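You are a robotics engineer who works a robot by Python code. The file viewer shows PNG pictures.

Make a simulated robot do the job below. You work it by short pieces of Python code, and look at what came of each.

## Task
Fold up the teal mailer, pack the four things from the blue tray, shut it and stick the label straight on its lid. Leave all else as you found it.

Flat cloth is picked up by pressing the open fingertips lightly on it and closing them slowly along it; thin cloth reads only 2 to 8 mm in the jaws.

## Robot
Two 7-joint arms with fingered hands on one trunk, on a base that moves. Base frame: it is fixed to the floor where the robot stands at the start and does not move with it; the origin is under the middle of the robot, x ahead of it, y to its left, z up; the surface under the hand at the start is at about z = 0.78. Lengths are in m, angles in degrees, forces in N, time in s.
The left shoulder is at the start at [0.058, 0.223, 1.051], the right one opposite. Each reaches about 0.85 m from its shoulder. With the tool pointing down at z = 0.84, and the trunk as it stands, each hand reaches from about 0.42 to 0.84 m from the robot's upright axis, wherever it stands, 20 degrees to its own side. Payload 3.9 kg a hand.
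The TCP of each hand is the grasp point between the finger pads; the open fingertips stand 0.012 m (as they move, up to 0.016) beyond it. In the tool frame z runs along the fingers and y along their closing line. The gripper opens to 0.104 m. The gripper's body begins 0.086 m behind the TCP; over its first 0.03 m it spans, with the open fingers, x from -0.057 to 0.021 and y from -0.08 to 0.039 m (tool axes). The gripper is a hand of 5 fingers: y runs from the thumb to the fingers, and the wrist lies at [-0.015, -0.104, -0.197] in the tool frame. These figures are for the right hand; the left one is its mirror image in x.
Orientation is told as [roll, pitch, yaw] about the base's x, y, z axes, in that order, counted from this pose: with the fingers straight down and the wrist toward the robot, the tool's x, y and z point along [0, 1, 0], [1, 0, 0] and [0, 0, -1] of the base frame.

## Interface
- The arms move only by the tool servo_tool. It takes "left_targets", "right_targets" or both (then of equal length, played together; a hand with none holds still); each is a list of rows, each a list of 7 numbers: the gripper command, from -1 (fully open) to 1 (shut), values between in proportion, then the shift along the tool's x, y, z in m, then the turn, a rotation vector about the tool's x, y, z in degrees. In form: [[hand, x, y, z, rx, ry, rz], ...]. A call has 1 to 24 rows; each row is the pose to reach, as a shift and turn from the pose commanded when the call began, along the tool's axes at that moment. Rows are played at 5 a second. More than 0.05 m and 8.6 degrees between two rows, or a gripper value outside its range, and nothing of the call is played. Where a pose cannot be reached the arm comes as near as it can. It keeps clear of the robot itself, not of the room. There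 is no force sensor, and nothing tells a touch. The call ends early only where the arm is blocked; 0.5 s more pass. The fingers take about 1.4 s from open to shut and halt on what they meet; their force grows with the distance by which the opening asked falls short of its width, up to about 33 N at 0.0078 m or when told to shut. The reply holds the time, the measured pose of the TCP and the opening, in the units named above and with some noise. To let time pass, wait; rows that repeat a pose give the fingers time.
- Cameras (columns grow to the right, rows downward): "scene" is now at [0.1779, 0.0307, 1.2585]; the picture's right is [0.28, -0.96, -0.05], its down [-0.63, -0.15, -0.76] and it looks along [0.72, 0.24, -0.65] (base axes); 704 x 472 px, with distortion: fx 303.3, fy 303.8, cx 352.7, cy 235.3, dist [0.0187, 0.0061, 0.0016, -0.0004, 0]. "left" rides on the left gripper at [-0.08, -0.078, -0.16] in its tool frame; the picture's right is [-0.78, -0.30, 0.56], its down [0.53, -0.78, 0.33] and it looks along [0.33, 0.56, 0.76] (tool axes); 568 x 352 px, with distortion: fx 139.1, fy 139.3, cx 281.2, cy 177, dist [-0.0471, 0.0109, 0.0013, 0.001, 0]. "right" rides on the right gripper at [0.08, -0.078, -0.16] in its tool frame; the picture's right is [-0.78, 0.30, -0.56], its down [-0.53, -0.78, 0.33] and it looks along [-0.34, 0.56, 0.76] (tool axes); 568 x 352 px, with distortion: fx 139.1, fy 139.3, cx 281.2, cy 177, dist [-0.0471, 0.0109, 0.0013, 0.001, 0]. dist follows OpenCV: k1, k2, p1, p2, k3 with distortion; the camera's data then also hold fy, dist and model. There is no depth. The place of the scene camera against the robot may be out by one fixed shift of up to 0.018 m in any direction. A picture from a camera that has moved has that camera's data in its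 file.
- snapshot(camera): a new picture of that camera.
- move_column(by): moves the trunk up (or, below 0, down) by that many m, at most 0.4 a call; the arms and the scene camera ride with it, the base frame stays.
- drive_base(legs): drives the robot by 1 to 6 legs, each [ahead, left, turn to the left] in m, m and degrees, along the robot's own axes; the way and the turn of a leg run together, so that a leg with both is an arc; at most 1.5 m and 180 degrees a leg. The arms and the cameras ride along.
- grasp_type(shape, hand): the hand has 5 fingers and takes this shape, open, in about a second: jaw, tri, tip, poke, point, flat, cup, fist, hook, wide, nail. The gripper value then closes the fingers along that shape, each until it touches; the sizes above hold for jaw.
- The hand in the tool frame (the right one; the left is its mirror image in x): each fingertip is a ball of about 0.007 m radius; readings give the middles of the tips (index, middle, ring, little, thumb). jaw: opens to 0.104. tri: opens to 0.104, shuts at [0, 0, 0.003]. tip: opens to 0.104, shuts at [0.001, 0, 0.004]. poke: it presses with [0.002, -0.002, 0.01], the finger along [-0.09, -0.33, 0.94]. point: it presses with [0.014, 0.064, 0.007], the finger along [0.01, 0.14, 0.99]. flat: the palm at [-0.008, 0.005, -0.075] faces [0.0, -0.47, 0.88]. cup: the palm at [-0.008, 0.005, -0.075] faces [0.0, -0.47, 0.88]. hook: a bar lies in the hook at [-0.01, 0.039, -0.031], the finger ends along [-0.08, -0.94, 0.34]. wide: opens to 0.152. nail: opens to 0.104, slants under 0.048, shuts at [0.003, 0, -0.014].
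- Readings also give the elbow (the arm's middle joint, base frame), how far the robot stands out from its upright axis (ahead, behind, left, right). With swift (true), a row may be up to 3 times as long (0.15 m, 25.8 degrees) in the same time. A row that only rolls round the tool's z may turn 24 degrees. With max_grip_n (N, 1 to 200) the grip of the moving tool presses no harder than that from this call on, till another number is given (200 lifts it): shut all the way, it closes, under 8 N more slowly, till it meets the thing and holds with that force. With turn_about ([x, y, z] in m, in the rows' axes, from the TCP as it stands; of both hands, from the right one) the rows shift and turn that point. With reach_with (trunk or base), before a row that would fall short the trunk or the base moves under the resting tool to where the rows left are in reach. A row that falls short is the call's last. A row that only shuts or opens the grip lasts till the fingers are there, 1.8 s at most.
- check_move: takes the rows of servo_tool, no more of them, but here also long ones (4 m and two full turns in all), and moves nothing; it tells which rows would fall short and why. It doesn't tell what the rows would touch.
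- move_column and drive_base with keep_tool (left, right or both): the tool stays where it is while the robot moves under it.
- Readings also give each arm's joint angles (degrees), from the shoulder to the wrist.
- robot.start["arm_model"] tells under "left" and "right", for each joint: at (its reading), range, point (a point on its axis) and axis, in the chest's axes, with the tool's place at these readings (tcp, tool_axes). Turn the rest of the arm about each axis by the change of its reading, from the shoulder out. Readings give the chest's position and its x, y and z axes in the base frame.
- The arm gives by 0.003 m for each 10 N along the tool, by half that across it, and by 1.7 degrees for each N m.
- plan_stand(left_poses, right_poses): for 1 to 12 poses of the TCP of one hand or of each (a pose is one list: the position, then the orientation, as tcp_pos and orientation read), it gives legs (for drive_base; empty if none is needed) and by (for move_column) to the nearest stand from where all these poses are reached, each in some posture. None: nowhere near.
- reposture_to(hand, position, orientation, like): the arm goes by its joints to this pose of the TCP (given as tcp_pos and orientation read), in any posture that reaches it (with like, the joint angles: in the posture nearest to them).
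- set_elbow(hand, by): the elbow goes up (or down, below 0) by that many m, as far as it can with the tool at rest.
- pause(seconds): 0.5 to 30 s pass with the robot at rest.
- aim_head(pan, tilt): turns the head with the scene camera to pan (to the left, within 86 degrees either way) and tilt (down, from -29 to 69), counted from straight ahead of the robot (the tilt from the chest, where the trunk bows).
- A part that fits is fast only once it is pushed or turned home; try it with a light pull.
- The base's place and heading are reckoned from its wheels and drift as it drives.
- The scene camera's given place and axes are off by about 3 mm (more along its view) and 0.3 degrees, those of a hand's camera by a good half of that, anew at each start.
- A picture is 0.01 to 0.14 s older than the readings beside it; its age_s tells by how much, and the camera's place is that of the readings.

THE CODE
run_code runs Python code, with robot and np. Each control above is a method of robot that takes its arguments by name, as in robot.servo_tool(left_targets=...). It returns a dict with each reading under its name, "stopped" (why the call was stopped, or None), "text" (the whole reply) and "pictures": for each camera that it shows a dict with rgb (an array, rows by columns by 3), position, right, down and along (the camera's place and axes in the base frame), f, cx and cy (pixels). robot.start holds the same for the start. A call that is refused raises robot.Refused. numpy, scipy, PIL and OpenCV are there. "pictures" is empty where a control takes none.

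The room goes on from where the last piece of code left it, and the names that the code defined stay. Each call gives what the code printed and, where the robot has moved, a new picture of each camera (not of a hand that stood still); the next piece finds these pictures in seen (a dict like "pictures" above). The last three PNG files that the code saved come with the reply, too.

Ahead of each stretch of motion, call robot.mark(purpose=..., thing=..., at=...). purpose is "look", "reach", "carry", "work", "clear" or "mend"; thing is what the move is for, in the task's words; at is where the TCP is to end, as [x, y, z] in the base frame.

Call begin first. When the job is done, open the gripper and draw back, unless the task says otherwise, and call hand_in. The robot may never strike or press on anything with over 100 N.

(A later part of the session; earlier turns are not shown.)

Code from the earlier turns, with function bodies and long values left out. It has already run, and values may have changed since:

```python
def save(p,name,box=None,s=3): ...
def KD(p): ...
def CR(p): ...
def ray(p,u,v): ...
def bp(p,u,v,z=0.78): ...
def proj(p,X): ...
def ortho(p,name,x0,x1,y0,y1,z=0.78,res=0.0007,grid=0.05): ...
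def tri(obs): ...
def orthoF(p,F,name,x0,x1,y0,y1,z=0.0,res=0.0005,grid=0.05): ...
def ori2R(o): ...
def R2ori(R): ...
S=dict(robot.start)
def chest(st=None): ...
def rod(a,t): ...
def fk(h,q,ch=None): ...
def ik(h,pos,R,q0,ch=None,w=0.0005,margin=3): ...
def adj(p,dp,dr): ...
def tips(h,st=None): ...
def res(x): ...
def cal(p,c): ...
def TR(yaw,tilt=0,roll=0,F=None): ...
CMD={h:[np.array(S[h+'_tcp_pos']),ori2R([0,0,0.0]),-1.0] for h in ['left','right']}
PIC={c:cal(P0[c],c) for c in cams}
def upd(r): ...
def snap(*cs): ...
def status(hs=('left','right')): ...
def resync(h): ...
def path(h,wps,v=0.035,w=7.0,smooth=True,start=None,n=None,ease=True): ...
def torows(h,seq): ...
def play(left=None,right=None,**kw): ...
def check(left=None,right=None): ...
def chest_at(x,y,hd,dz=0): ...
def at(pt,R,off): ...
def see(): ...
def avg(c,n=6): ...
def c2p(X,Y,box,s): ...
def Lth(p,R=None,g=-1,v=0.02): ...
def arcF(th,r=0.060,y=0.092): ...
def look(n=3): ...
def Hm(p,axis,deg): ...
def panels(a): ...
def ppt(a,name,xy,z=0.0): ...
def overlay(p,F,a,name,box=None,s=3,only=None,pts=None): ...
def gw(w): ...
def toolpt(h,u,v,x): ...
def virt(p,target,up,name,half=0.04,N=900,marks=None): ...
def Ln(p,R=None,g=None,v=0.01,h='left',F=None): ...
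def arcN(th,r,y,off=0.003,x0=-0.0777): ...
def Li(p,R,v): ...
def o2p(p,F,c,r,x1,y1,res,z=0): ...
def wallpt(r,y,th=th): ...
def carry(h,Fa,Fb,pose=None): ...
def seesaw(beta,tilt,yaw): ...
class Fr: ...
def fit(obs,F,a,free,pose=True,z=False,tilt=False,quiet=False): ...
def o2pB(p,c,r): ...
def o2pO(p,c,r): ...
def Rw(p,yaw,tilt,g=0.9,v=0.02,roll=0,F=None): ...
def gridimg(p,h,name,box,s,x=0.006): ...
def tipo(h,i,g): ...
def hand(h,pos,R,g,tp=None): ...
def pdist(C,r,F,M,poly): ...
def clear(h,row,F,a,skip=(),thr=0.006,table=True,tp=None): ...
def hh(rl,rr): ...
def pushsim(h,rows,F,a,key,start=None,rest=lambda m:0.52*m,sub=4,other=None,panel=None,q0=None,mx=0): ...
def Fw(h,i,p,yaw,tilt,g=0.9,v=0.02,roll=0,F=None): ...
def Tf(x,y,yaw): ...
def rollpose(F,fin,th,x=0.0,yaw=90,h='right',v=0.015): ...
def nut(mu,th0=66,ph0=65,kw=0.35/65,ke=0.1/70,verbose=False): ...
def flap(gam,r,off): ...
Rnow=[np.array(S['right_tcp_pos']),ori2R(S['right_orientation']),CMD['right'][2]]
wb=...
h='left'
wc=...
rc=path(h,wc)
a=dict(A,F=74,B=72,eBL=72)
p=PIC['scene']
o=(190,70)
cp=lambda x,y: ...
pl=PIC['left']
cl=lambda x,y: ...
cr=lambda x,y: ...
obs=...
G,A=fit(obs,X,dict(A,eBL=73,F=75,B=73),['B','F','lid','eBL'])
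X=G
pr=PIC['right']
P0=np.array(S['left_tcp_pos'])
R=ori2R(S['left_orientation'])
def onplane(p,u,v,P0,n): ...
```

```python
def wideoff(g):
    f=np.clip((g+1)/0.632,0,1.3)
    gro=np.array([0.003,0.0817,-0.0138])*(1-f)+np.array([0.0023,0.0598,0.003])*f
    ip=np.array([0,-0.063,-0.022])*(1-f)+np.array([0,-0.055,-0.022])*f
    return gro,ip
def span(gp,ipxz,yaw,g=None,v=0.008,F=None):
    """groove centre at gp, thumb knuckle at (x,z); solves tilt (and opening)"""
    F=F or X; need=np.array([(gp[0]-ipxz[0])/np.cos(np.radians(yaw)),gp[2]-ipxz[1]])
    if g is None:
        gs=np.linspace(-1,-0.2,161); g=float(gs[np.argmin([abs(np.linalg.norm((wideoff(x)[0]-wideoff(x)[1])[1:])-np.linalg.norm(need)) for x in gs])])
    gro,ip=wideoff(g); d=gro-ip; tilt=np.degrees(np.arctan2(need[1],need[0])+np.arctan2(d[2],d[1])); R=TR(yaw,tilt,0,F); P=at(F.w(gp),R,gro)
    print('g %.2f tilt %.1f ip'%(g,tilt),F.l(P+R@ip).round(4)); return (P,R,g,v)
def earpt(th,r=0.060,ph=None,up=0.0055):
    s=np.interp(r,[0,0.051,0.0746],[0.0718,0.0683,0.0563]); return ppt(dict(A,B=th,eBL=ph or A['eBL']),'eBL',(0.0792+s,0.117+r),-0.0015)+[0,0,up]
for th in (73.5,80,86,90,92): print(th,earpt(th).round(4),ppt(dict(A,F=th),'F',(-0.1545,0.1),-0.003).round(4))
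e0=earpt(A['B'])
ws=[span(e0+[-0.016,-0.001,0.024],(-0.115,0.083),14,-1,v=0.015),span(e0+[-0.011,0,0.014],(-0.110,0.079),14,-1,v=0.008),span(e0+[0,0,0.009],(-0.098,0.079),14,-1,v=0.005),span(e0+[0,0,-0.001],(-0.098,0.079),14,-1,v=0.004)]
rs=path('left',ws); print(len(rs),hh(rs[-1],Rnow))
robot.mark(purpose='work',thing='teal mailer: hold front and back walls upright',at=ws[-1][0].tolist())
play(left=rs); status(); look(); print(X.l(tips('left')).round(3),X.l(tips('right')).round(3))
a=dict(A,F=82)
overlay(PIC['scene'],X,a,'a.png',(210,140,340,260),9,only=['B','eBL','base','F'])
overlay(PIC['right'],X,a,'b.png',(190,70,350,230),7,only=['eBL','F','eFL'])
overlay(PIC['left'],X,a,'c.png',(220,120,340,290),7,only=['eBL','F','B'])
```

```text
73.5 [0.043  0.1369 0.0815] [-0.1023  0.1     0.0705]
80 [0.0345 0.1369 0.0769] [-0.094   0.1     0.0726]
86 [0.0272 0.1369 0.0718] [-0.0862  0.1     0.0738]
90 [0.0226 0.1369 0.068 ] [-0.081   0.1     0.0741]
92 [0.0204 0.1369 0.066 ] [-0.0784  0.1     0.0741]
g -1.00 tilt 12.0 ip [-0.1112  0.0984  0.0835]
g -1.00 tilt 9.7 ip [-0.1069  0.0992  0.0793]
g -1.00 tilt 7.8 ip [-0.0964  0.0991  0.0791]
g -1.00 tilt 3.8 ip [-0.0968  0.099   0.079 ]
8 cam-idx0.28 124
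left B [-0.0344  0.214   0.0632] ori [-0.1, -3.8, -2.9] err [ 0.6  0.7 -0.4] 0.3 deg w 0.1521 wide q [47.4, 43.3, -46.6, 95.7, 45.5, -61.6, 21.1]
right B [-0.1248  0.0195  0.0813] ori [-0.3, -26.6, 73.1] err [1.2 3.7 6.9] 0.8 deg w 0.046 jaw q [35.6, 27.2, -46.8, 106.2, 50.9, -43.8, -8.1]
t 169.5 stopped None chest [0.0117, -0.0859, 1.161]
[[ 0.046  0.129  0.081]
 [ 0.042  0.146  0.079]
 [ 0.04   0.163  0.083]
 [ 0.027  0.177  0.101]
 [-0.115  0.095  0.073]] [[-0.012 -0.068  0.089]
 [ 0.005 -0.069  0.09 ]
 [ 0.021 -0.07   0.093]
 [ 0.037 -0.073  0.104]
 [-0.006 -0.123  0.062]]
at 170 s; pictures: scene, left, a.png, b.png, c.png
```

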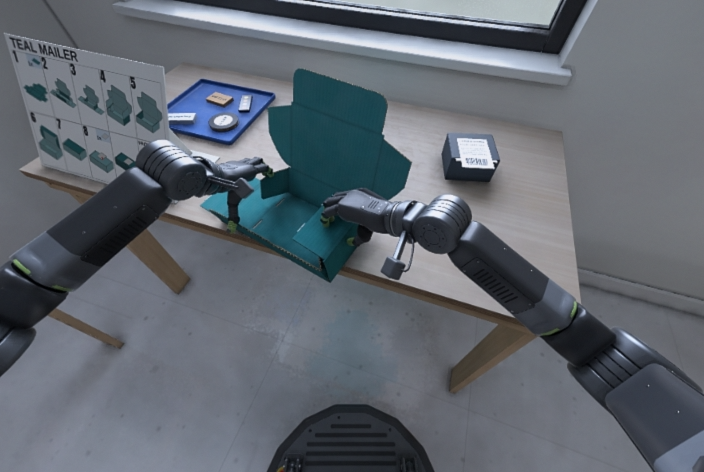

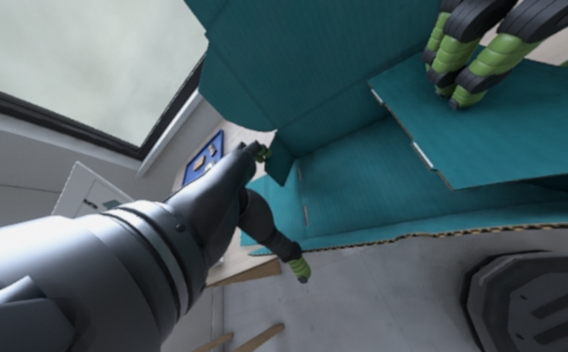

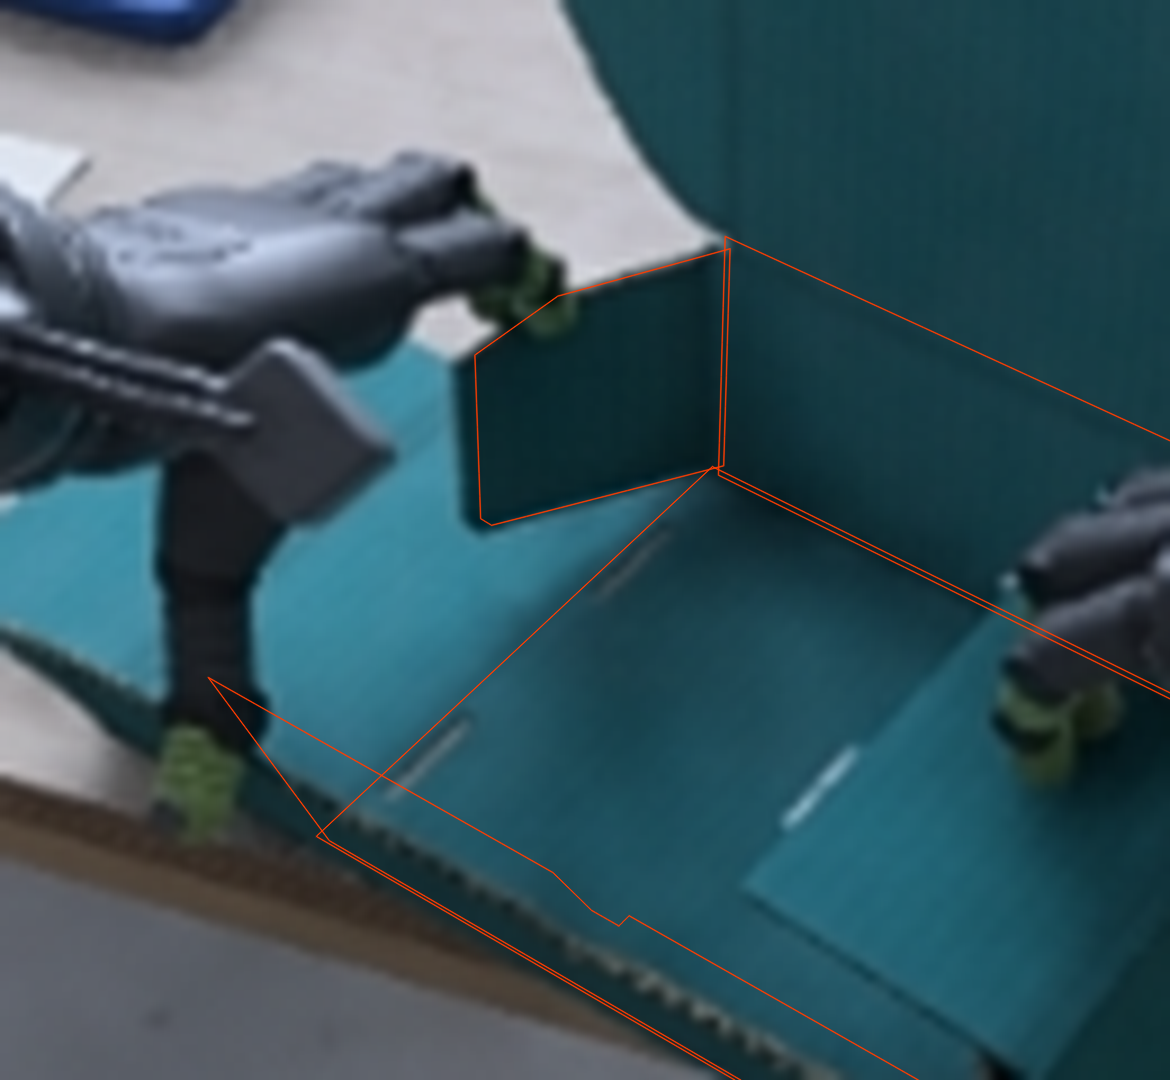

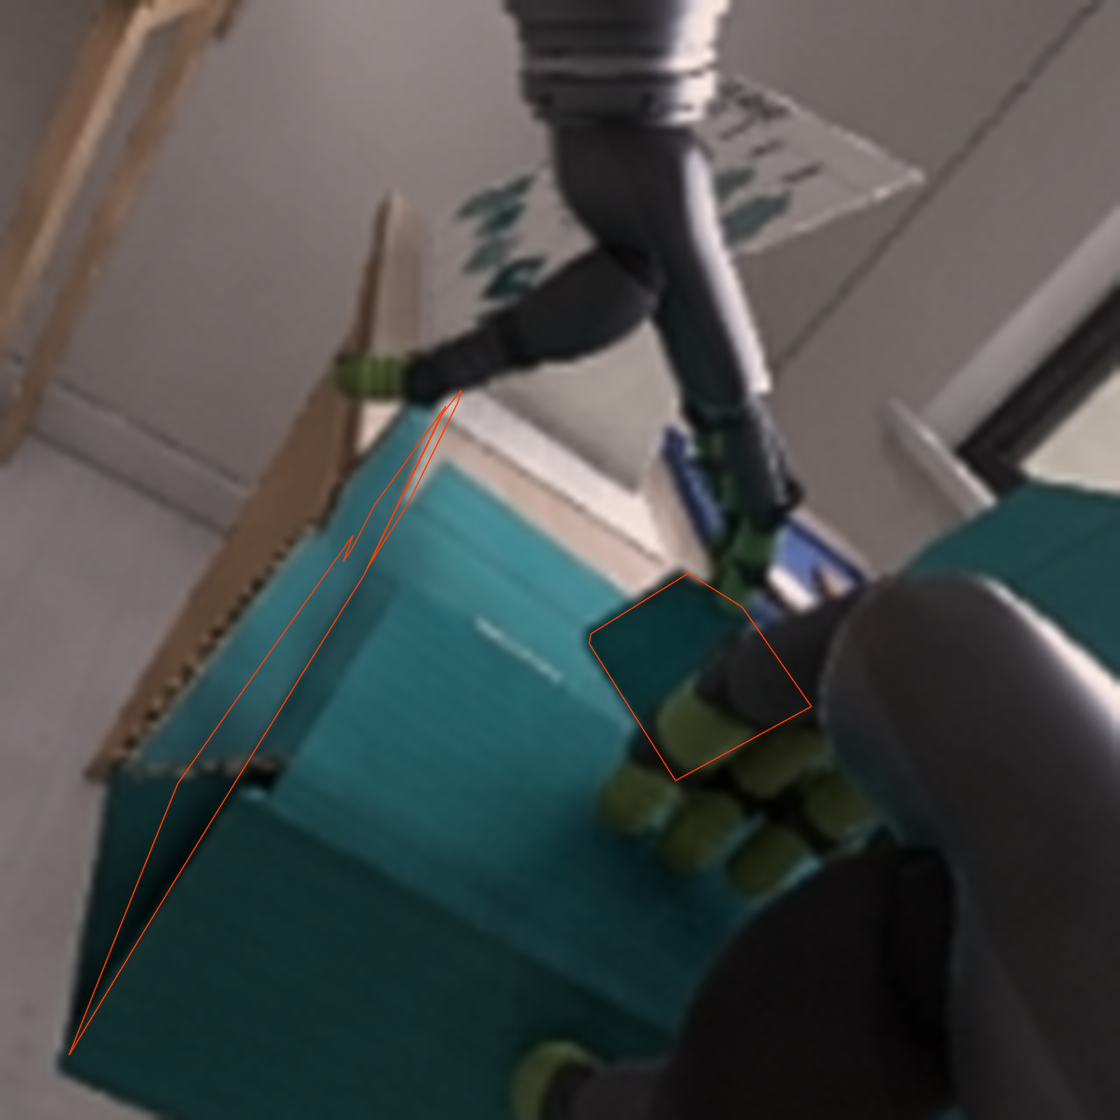

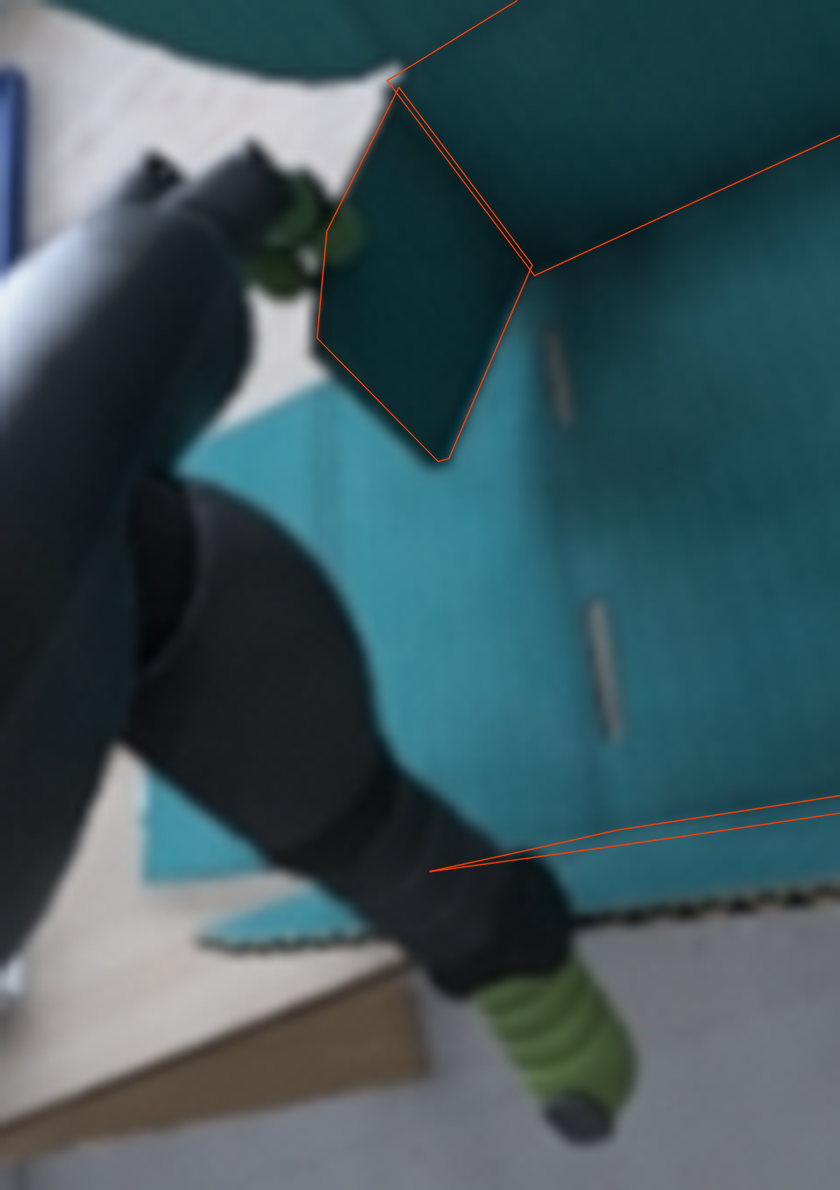

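```python
wl=[span(earpt(A['B'])+[0,0,-0.003],(-0.098,0.088),14,-1,v=0.004),span(earpt(78)+[0,0,-0.003],(-0.096,0.089),14,None,v=0.003),span(earpt(83)+[0,0,-0.003],(-0.093,0.087),14,None,v=0.003)]
rl=path('left',wl[:1],n=4); rl+=path('left',wl[1:],start=rl[-1],n=8)
wr=[rollpose(X,(-0.047,0.092),(0.0095,0.058),x=0.005),rollpose(X,(-0.044,0.104),(0.0095,0.06),x=0.004)]
rr=path('right',wr[:1],n=4); rr+=path('right',wr[1:],start=rr[-1],n=5); print([round(w[2],2) for w in wr])
robot.mark(purpose='work',thing='teal mailer: hold front and back walls upright',at=wl[-1][0].tolist())
play(left=rl,right=rr); status(); look(); print(S['left_fingertips'],X.l(tips('left')).round(3),X.l(tips('right')).round(3))
a=dict(A,F=82,B=83,oR=90,sR=10,iR=55,eFR=90,eBR=90)
overlay(PIC['scene'],X,a,'a.png',(190,70,490,340),4,only=['B','lid','dL','dR','tuck','eBL','iL','base','F','iR'])
overlay(PIC['right'],X,a,'b.png',(190,90,370,280),6,only=['eBL','F','eFL'])
overlay(PIC['left'],X,a,'c.png',(220,0,568,300),3.5,only=['eBL','F','B','iR'])
```

```text
g -1.00 tilt -0.5 ip [-0.0965  0.0991  0.0879]
g -0.84 tilt -0.5 ip [-0.0954  0.101   0.089 ]
g -0.63 tilt 1.1 ip [-0.0923  0.1036  0.087 ]
[0.03, -0.04]
left B [-0.0332  0.2167  0.0679] ori [-0.2, -0.7, -2.5] err [ 1.1  0.2 -0.5] 0.5 deg w 0.1251 wide q [49.7, 42.5, -46.9, 94.0, 47.7, -65.5, 20.0]
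right B [-0.128   0.0168  0.0879] ori [-0.1, -39.3, 73.3] err [1.1 3.8 0.4] 0.2 deg w 0.053 jaw q [30.2, 31.2, -46.4, 106.6, 60.3, -26.7, -19.0]
t 172.8 stopped None chest [0.0117, -0.0854, 1.16]
[[-0.0059, 0.0693, -0.0032], [0.0114, 0.0696, -0.0017], [0.0281, 0.0699, -0.0066], [0.0426, 0.0651, -0.0261], [-0.0006, -0.0699, -0.0031]] [[ 0.034  0.13   0.07 ]
 [ 0.03   0.146  0.068]
 [ 0.026  0.163  0.073]
 [ 0.018  0.176  0.092]
 [-0.102  0.101  0.068]] [[-0.013 -0.073  0.104]
 [ 0.004 -0.073  0.104]
 [ 0.021 -0.075  0.107]
 [ 0.035 -0.081  0.117]
 [-0.006 -0.127  0.061]]
at 173 s; pictures: scene, right, left, a.png, b.png, c.png
```

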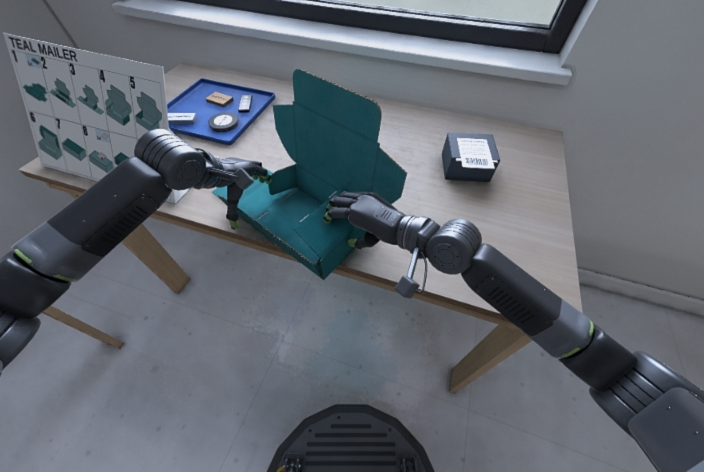

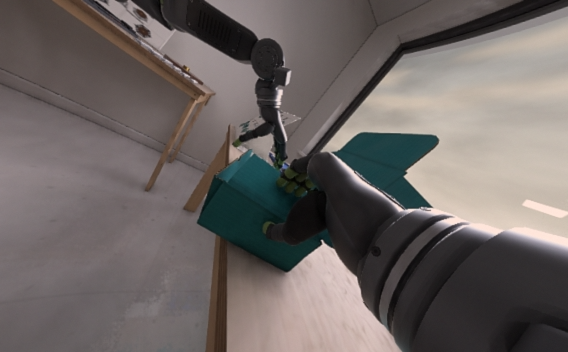

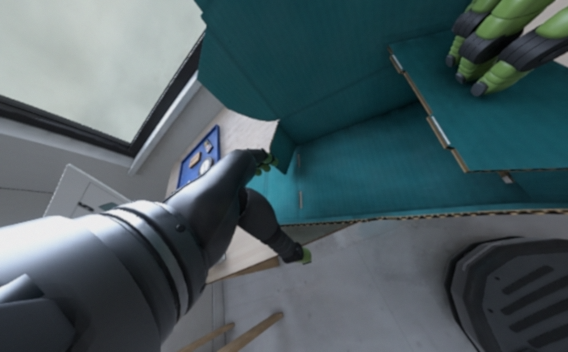

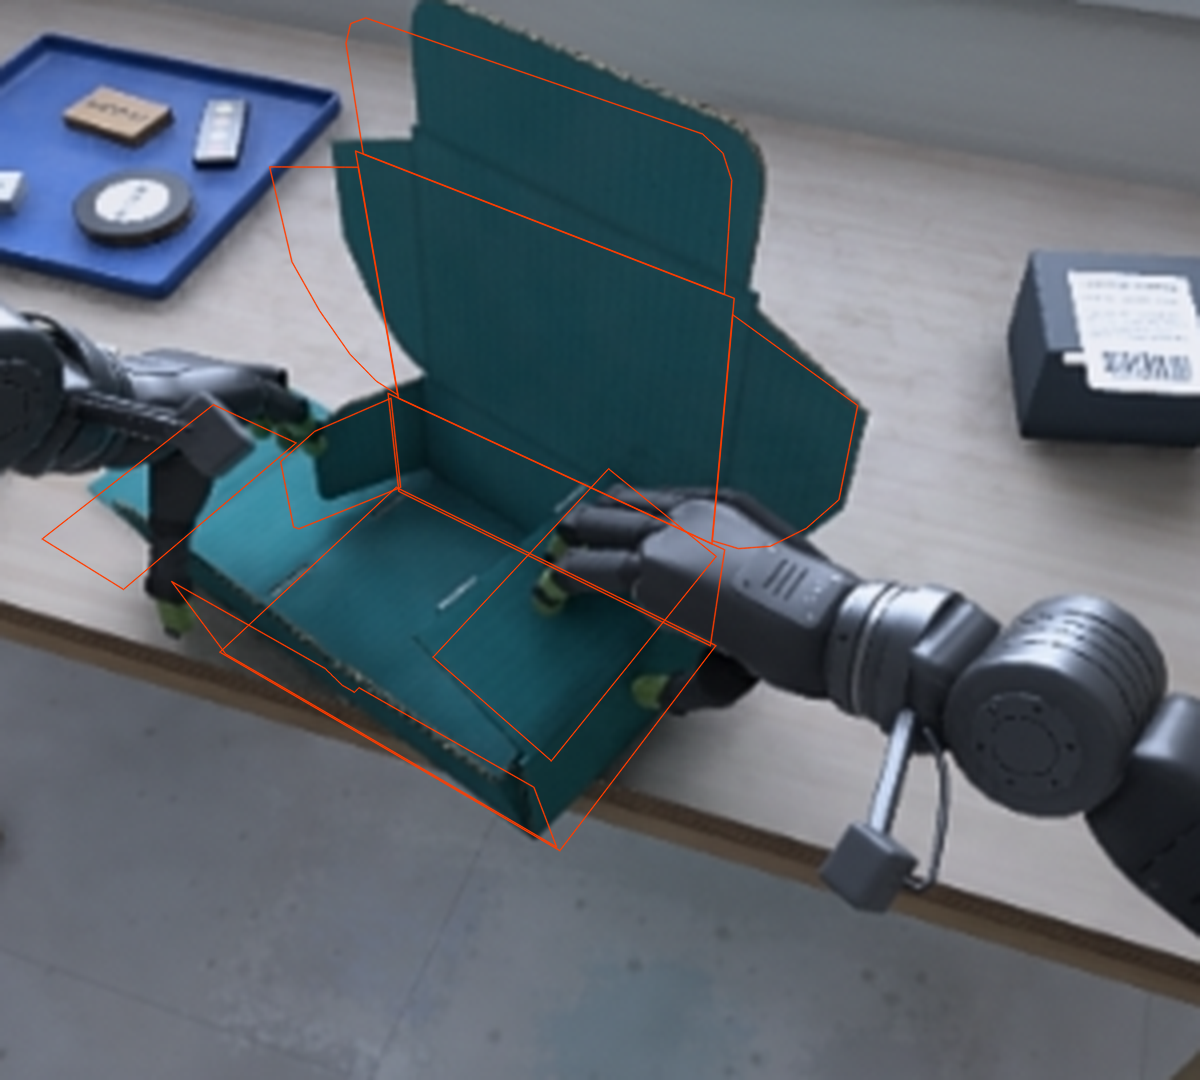

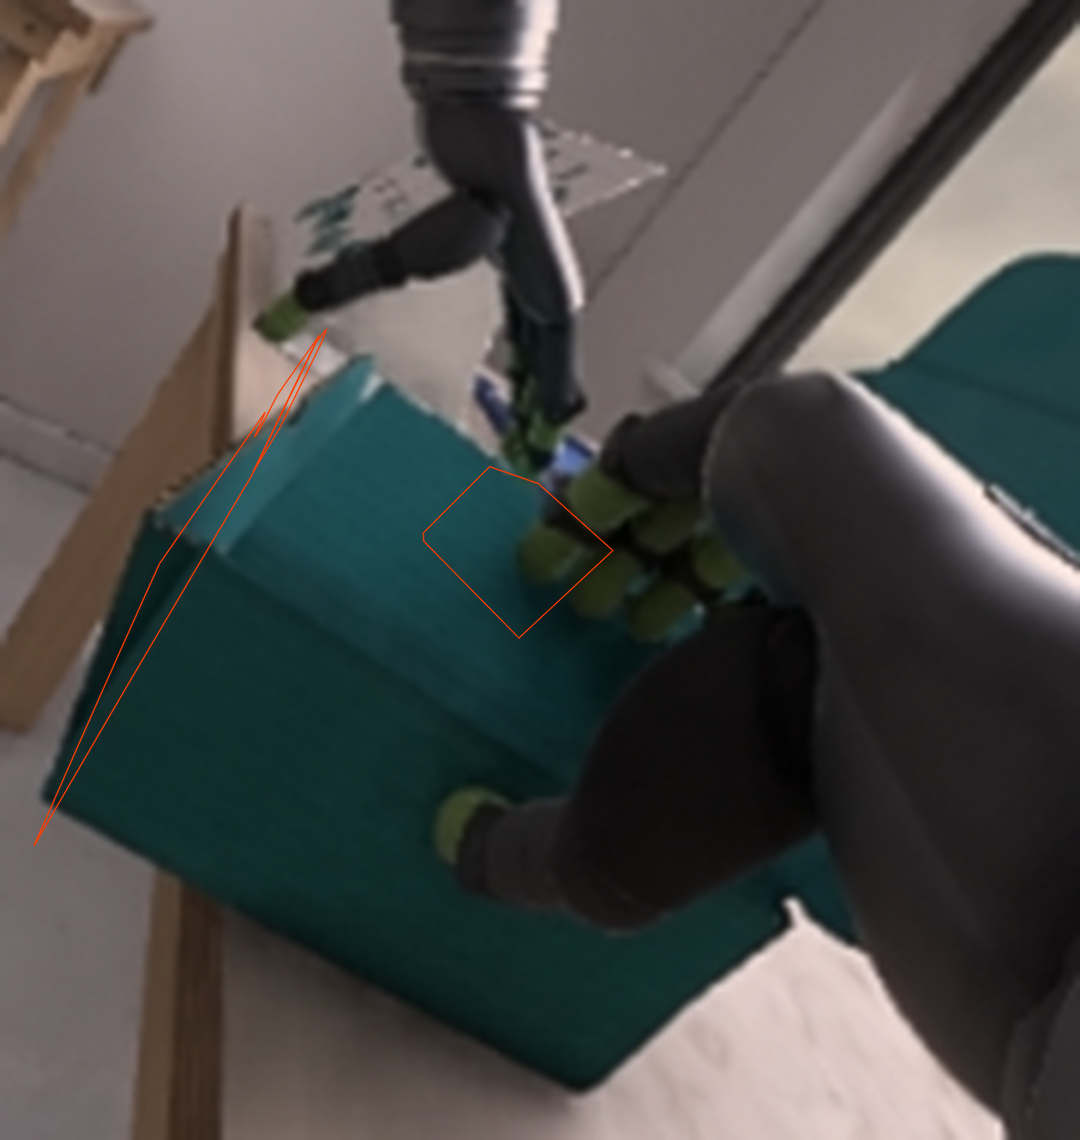

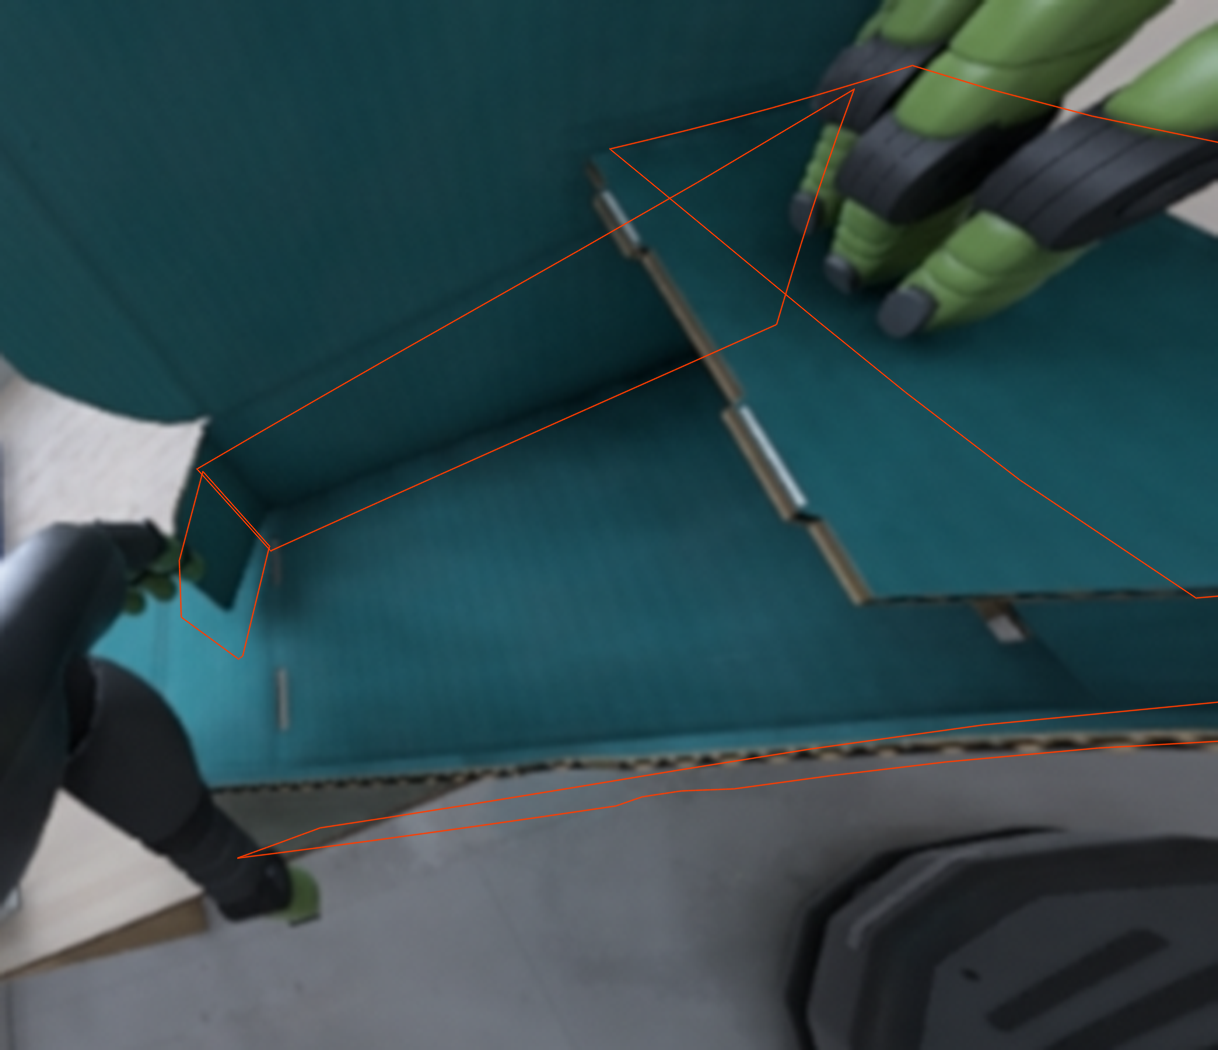

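```python
save(PIC['scene'],'a.png',(200,140,400,290),6)
save(PIC['right'],'b.png',(190,140,350,280),7)
save(PIC['left'],'c.png',(230,0,568,260),3.5)
```

```text
at 173 s; pictures: a.png, b.png, c.png
```

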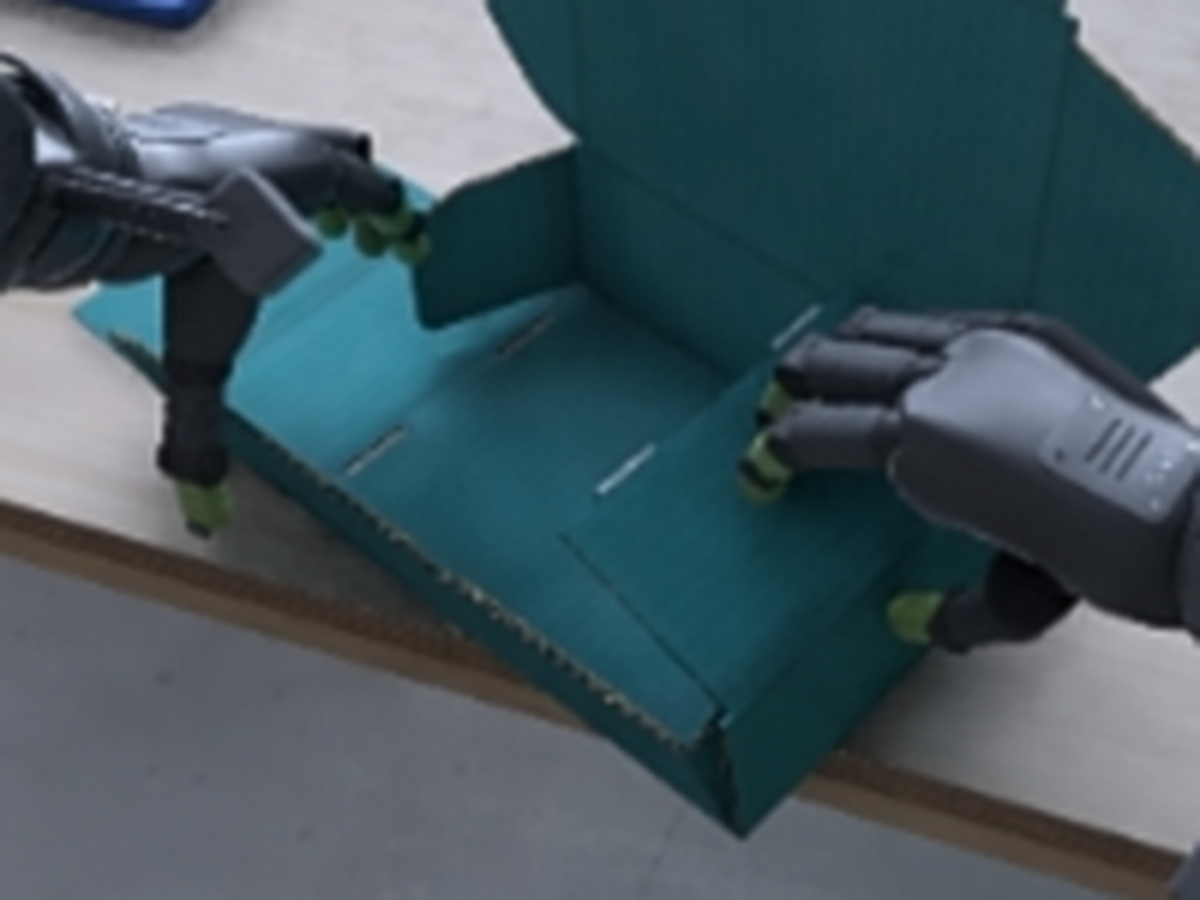

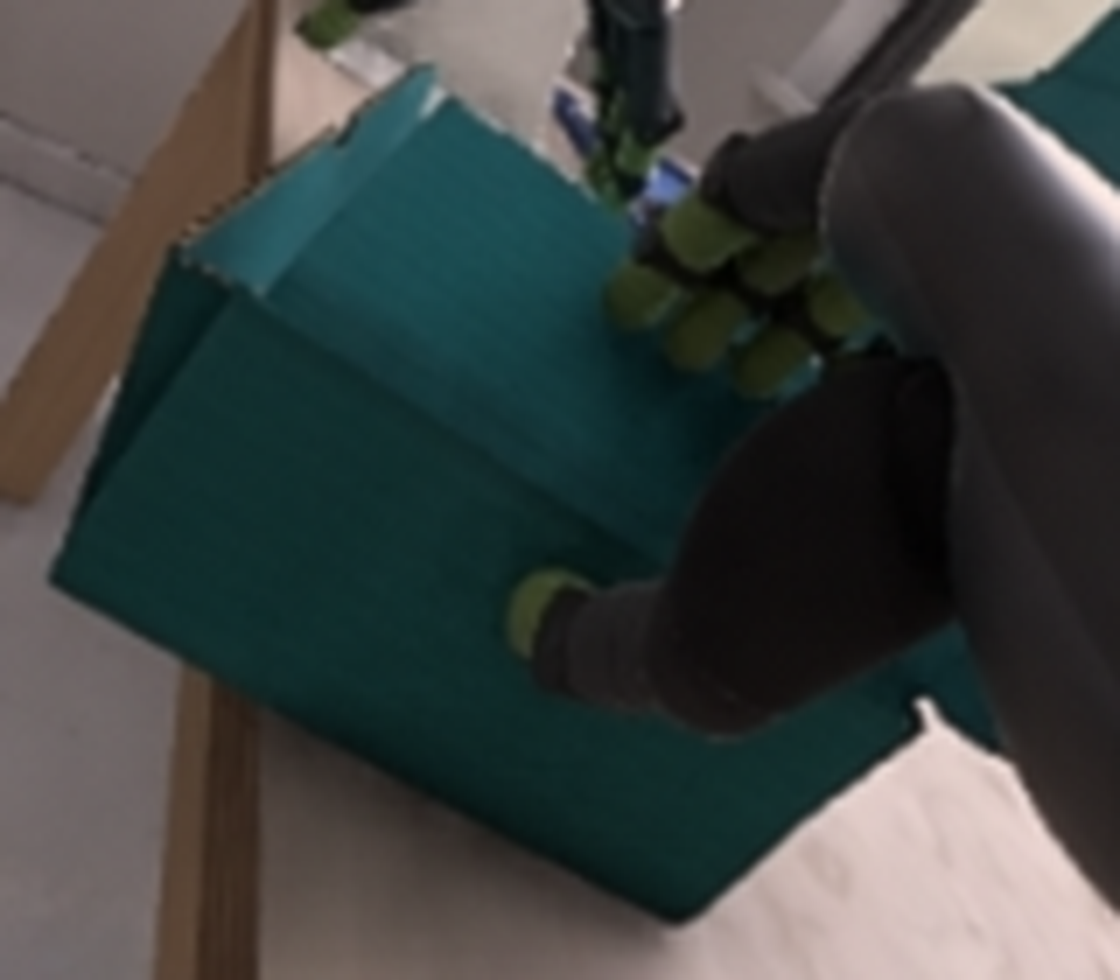

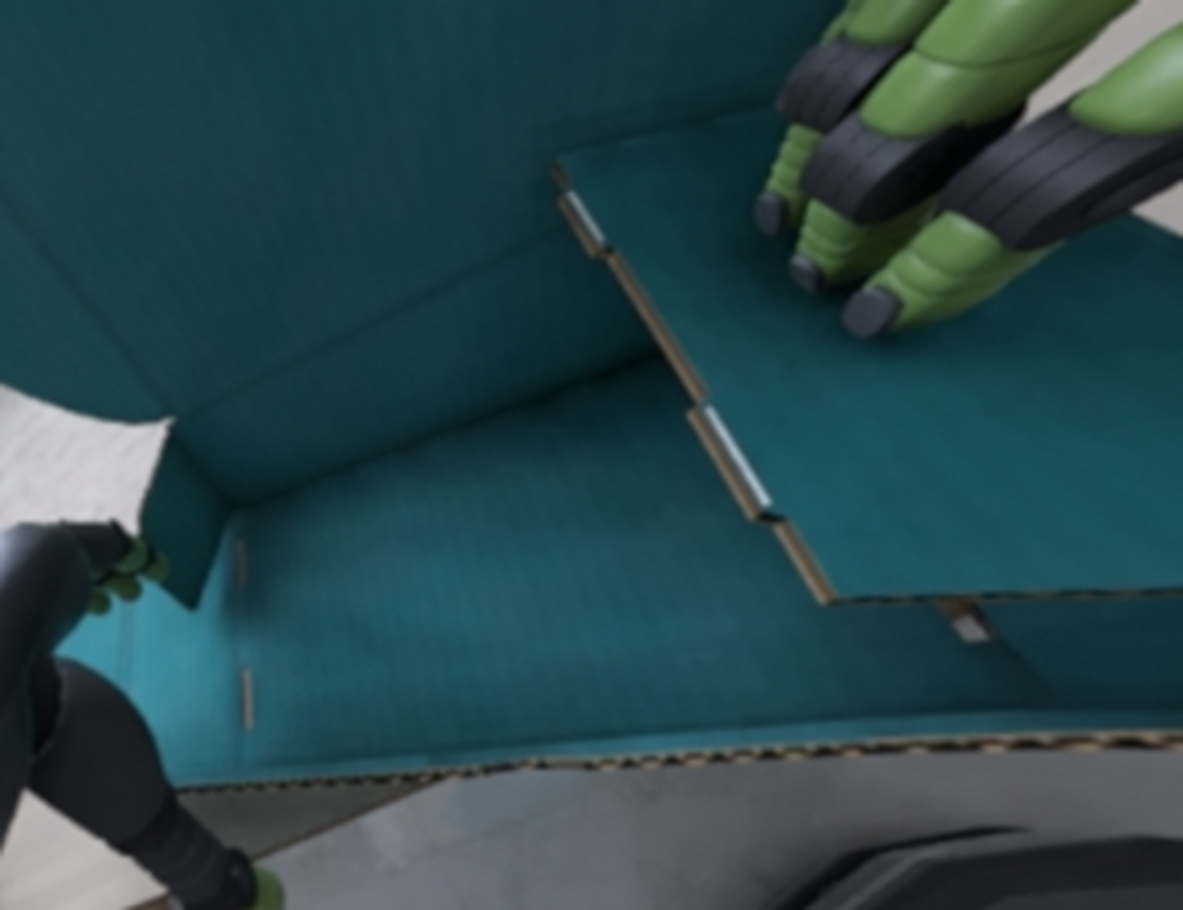

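```python
p=PIC['scene']; cp=lambda x,y:c2p(x,y,(200,140),6); cq=lambda x,y:c2p(x,y,(190,70),4)
pl=PIC['left']; cl=lambda x,y:c2p(x,y,(230,0),3.5)
pr=PIC['right']; cr=lambda x,y:c2p(x,y,(190,140),7)
obs=[(p,cp(73,313),'iL',(-0.0735,0.2755)),(p,cp(742,838),'base',(-0.079,-0.121,-0.003)),(p,cp(525,337),'base',(0.042,0.114)),(p,cp(377,451),'base',(-0.042,0.114)),(pl,cl(241,561),'base',(0.042,0.114)),(pl,cl(248,699),'base',(-0.042,0.114)),(pr,cr(50,580),'base',(-0.079,-0.121,-0.003)),(pr,cr(680,925),'base',(0.079,-0.121,-0.003)),
(p,cq(868,411),'dR',(0.279,-0.175)),(p,cq(332,143),'dL',(0.279,0.175)),(pl,cl(193,608),'eBL',(0.0835,0.190)),(p,cp(430,328),'eBL',(0.0835,0.190)),(pl,cl(172,421),'B',(0.1545,0.117)),(pr,cr(172,246),'F',(-0.1545,-0.118,-0.003)),(pr,cr(422,66),'eFL',(-0.1475,0.168,-0.002)),(p,cp(110,332),'eFL',(-0.1355,0.1916)),(pr,cr(231,291),'oR',(-0.079,-0.1955,-0.003)),(pl,cl(825,603),'iR',(-0.0735,-0.2755,-0.0015)),(pl,cl(555,160),'iR',(0.0735,-0.2755,-0.003)),(p,cp(560,537),'iR',(-0.0735,-0.2755,-0.0015)),(pr,cr(450,97),'iR',(-0.0735,-0.2755,-0.003))]
G,A=fit(obs,X,dict(A,F=80,B=80,oR=90,sR=10,iR=55,eFR=90,eBR=90),['B','F','lid','eBL','oR','sR','iR'])
X=G
overlay(PIC['scene'],X,A,'a.png',(190,70,490,340),4)
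overlay(PIC['right'],X,A,'b.png',(190,140,350,280),7,only=['B','F','oR','eFR','eBR'])
print(X.l(tips('left')).round(3),X.l(tips('right')).round(3))
```

```text
pose [0.5251 0.1616 0.7823] T [0.069  0.0661 0.    ] yaw -23.64 pitch 0.0 roll 0.0 {'B': 79.4, 'F': 78.0, 'lid': 6.6, 'eBL': 73.7, 'oR': 89.7, 'sR': 67.6, 'iR': -0.5} res [-0.6, -0.8, 0.0, 0.4, 0.6, -1.0, -0.1, -0.7, 0.0, 0.1, 0.1, 0.4, 0.5, 1.5, -0.2, 1.1, -0.6, 0.3, 0.0, -1.5, 0.6, 0.0, -0.0, -1.1, -1.4, 0.1, -0.8, -0.3, 1.9, 0.1, 0.4, -0.4, 3.0, 1.4, 0.8, 2.7, -0.3, -0.3, -0.6, -1.1, 0.4, 0.3]
[[ 0.006  0.125  0.07 ]
 [ 0.     0.141  0.068]
 [-0.006  0.157  0.073]
 [-0.016  0.169  0.092]
 [-0.126  0.08   0.068]] [[-0.016 -0.081  0.104]
 [ 0.001 -0.08   0.104]
 [ 0.018 -0.08   0.107]
 [ 0.032 -0.084  0.117]
 [-0.003 -0.135  0.061]]
at 173 s; pictures: a.png, b.png
```

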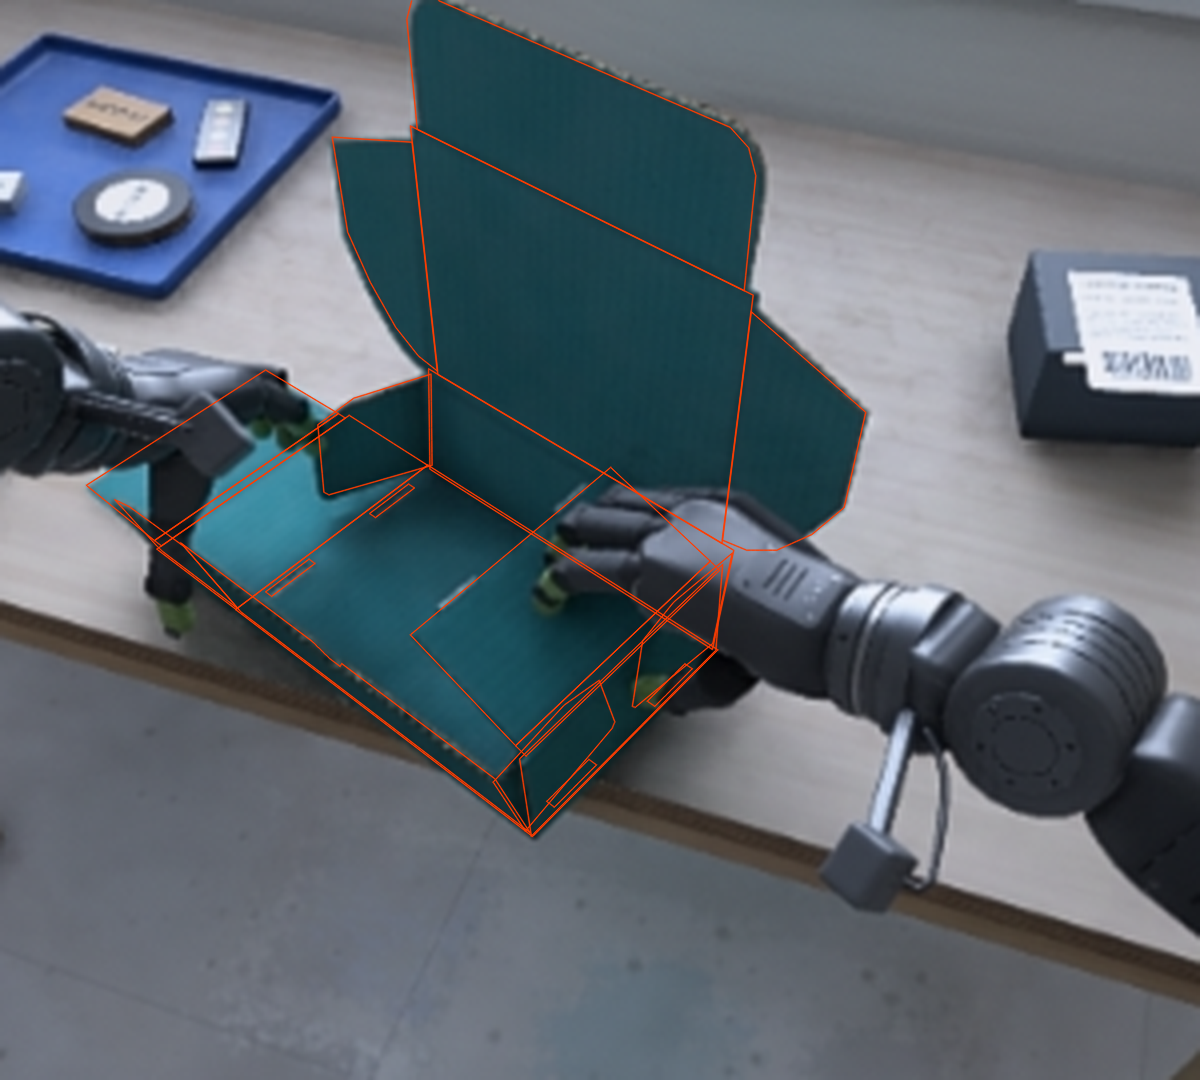

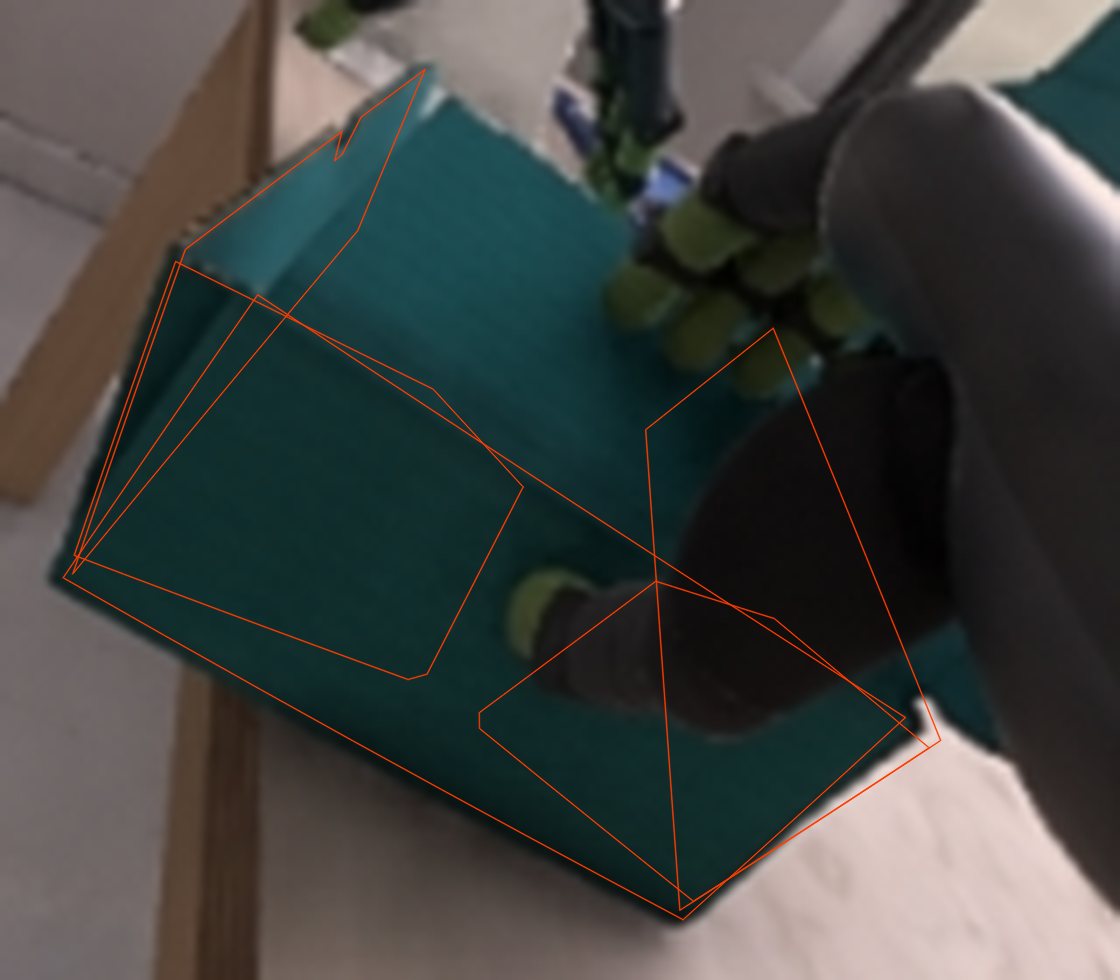

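```python
h='right'
w8=[rollpose(X,(-0.0415,0.092),(0.0098,0.058),x=0.002,v=0.005),rollpose(X,(-0.0425,0.080),(0.0095,0.055),x=0.003,v=0.005),rollpose(X,(-0.043,0.068),(0.0095,0.05),x=0.004,v=0.005)]
r8=path(h,w8,w=3.5); print(len(r8),[(round(w[2],2),R2ori(w[1]).round()) for w in w8])
robot.mark(purpose='work',thing='teal mailer: right inner wall',at=w8[-1][0].tolist())
play(right=r8); status(); look(); print(S['right_fingertips'],X.l(tips('right')).round(3))
a=dict(A,oR=90,sR=95,iR=14,B=84,F=83)
overlay(PIC['scene'],X,a,'a.png',(190,70,490,340),4,only=['B','lid','dL','dR','tuck','eBL','iL','base','F','iR'])
save(PIC['right'],'b.png',(190,140,350,280),7)
overlay(PIC['left'],X,a,'c.png',(230,0,568,260),3.5,only=['iR','F','B'])
```

```text
8 [(0.11, array([  0., -34.,  66.])), (0.18, array([ -0., -26.,  66.])), (0.23, array([  0., -19.,  66.]))]
left B [-0.0353  0.2165  0.069 ] ori [-0.3, -0.7, -2.5] err [-0.9 -0.5  0.6] 0.5 deg w 0.1246 wide q [49.7, 42.6, -46.9, 94.2, 47.8, -65.5, 20.1]
right B [-0.124   0.0224  0.0682] ori [0.1, -19.3, 66.3] err [0.6 2.2 3.1] 0.4 deg w 0.0402 jaw q [33.5, 20.2, -43.4, 106.8, 37.5, -56.7, 0.5]
t 174.9 stopped None chest [0.0117, -0.0853, 1.1592]
[[0.0063, 0.0277, 0.0046], [-0.0109, 0.0289, 0.0052], [-0.0276, 0.0283, 0.0005], [-0.0424, 0.0294, -0.0117], [0.0001, -0.0289, 0.0035]] [[-0.014 -0.075  0.071]
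 [ 0.004 -0.073  0.071]
 [ 0.02  -0.075  0.075]
 [ 0.035 -0.078  0.087]
 [-0.008 -0.128  0.053]]
at 175 s; pictures: scene, right, a.png, b.png, c.png
```

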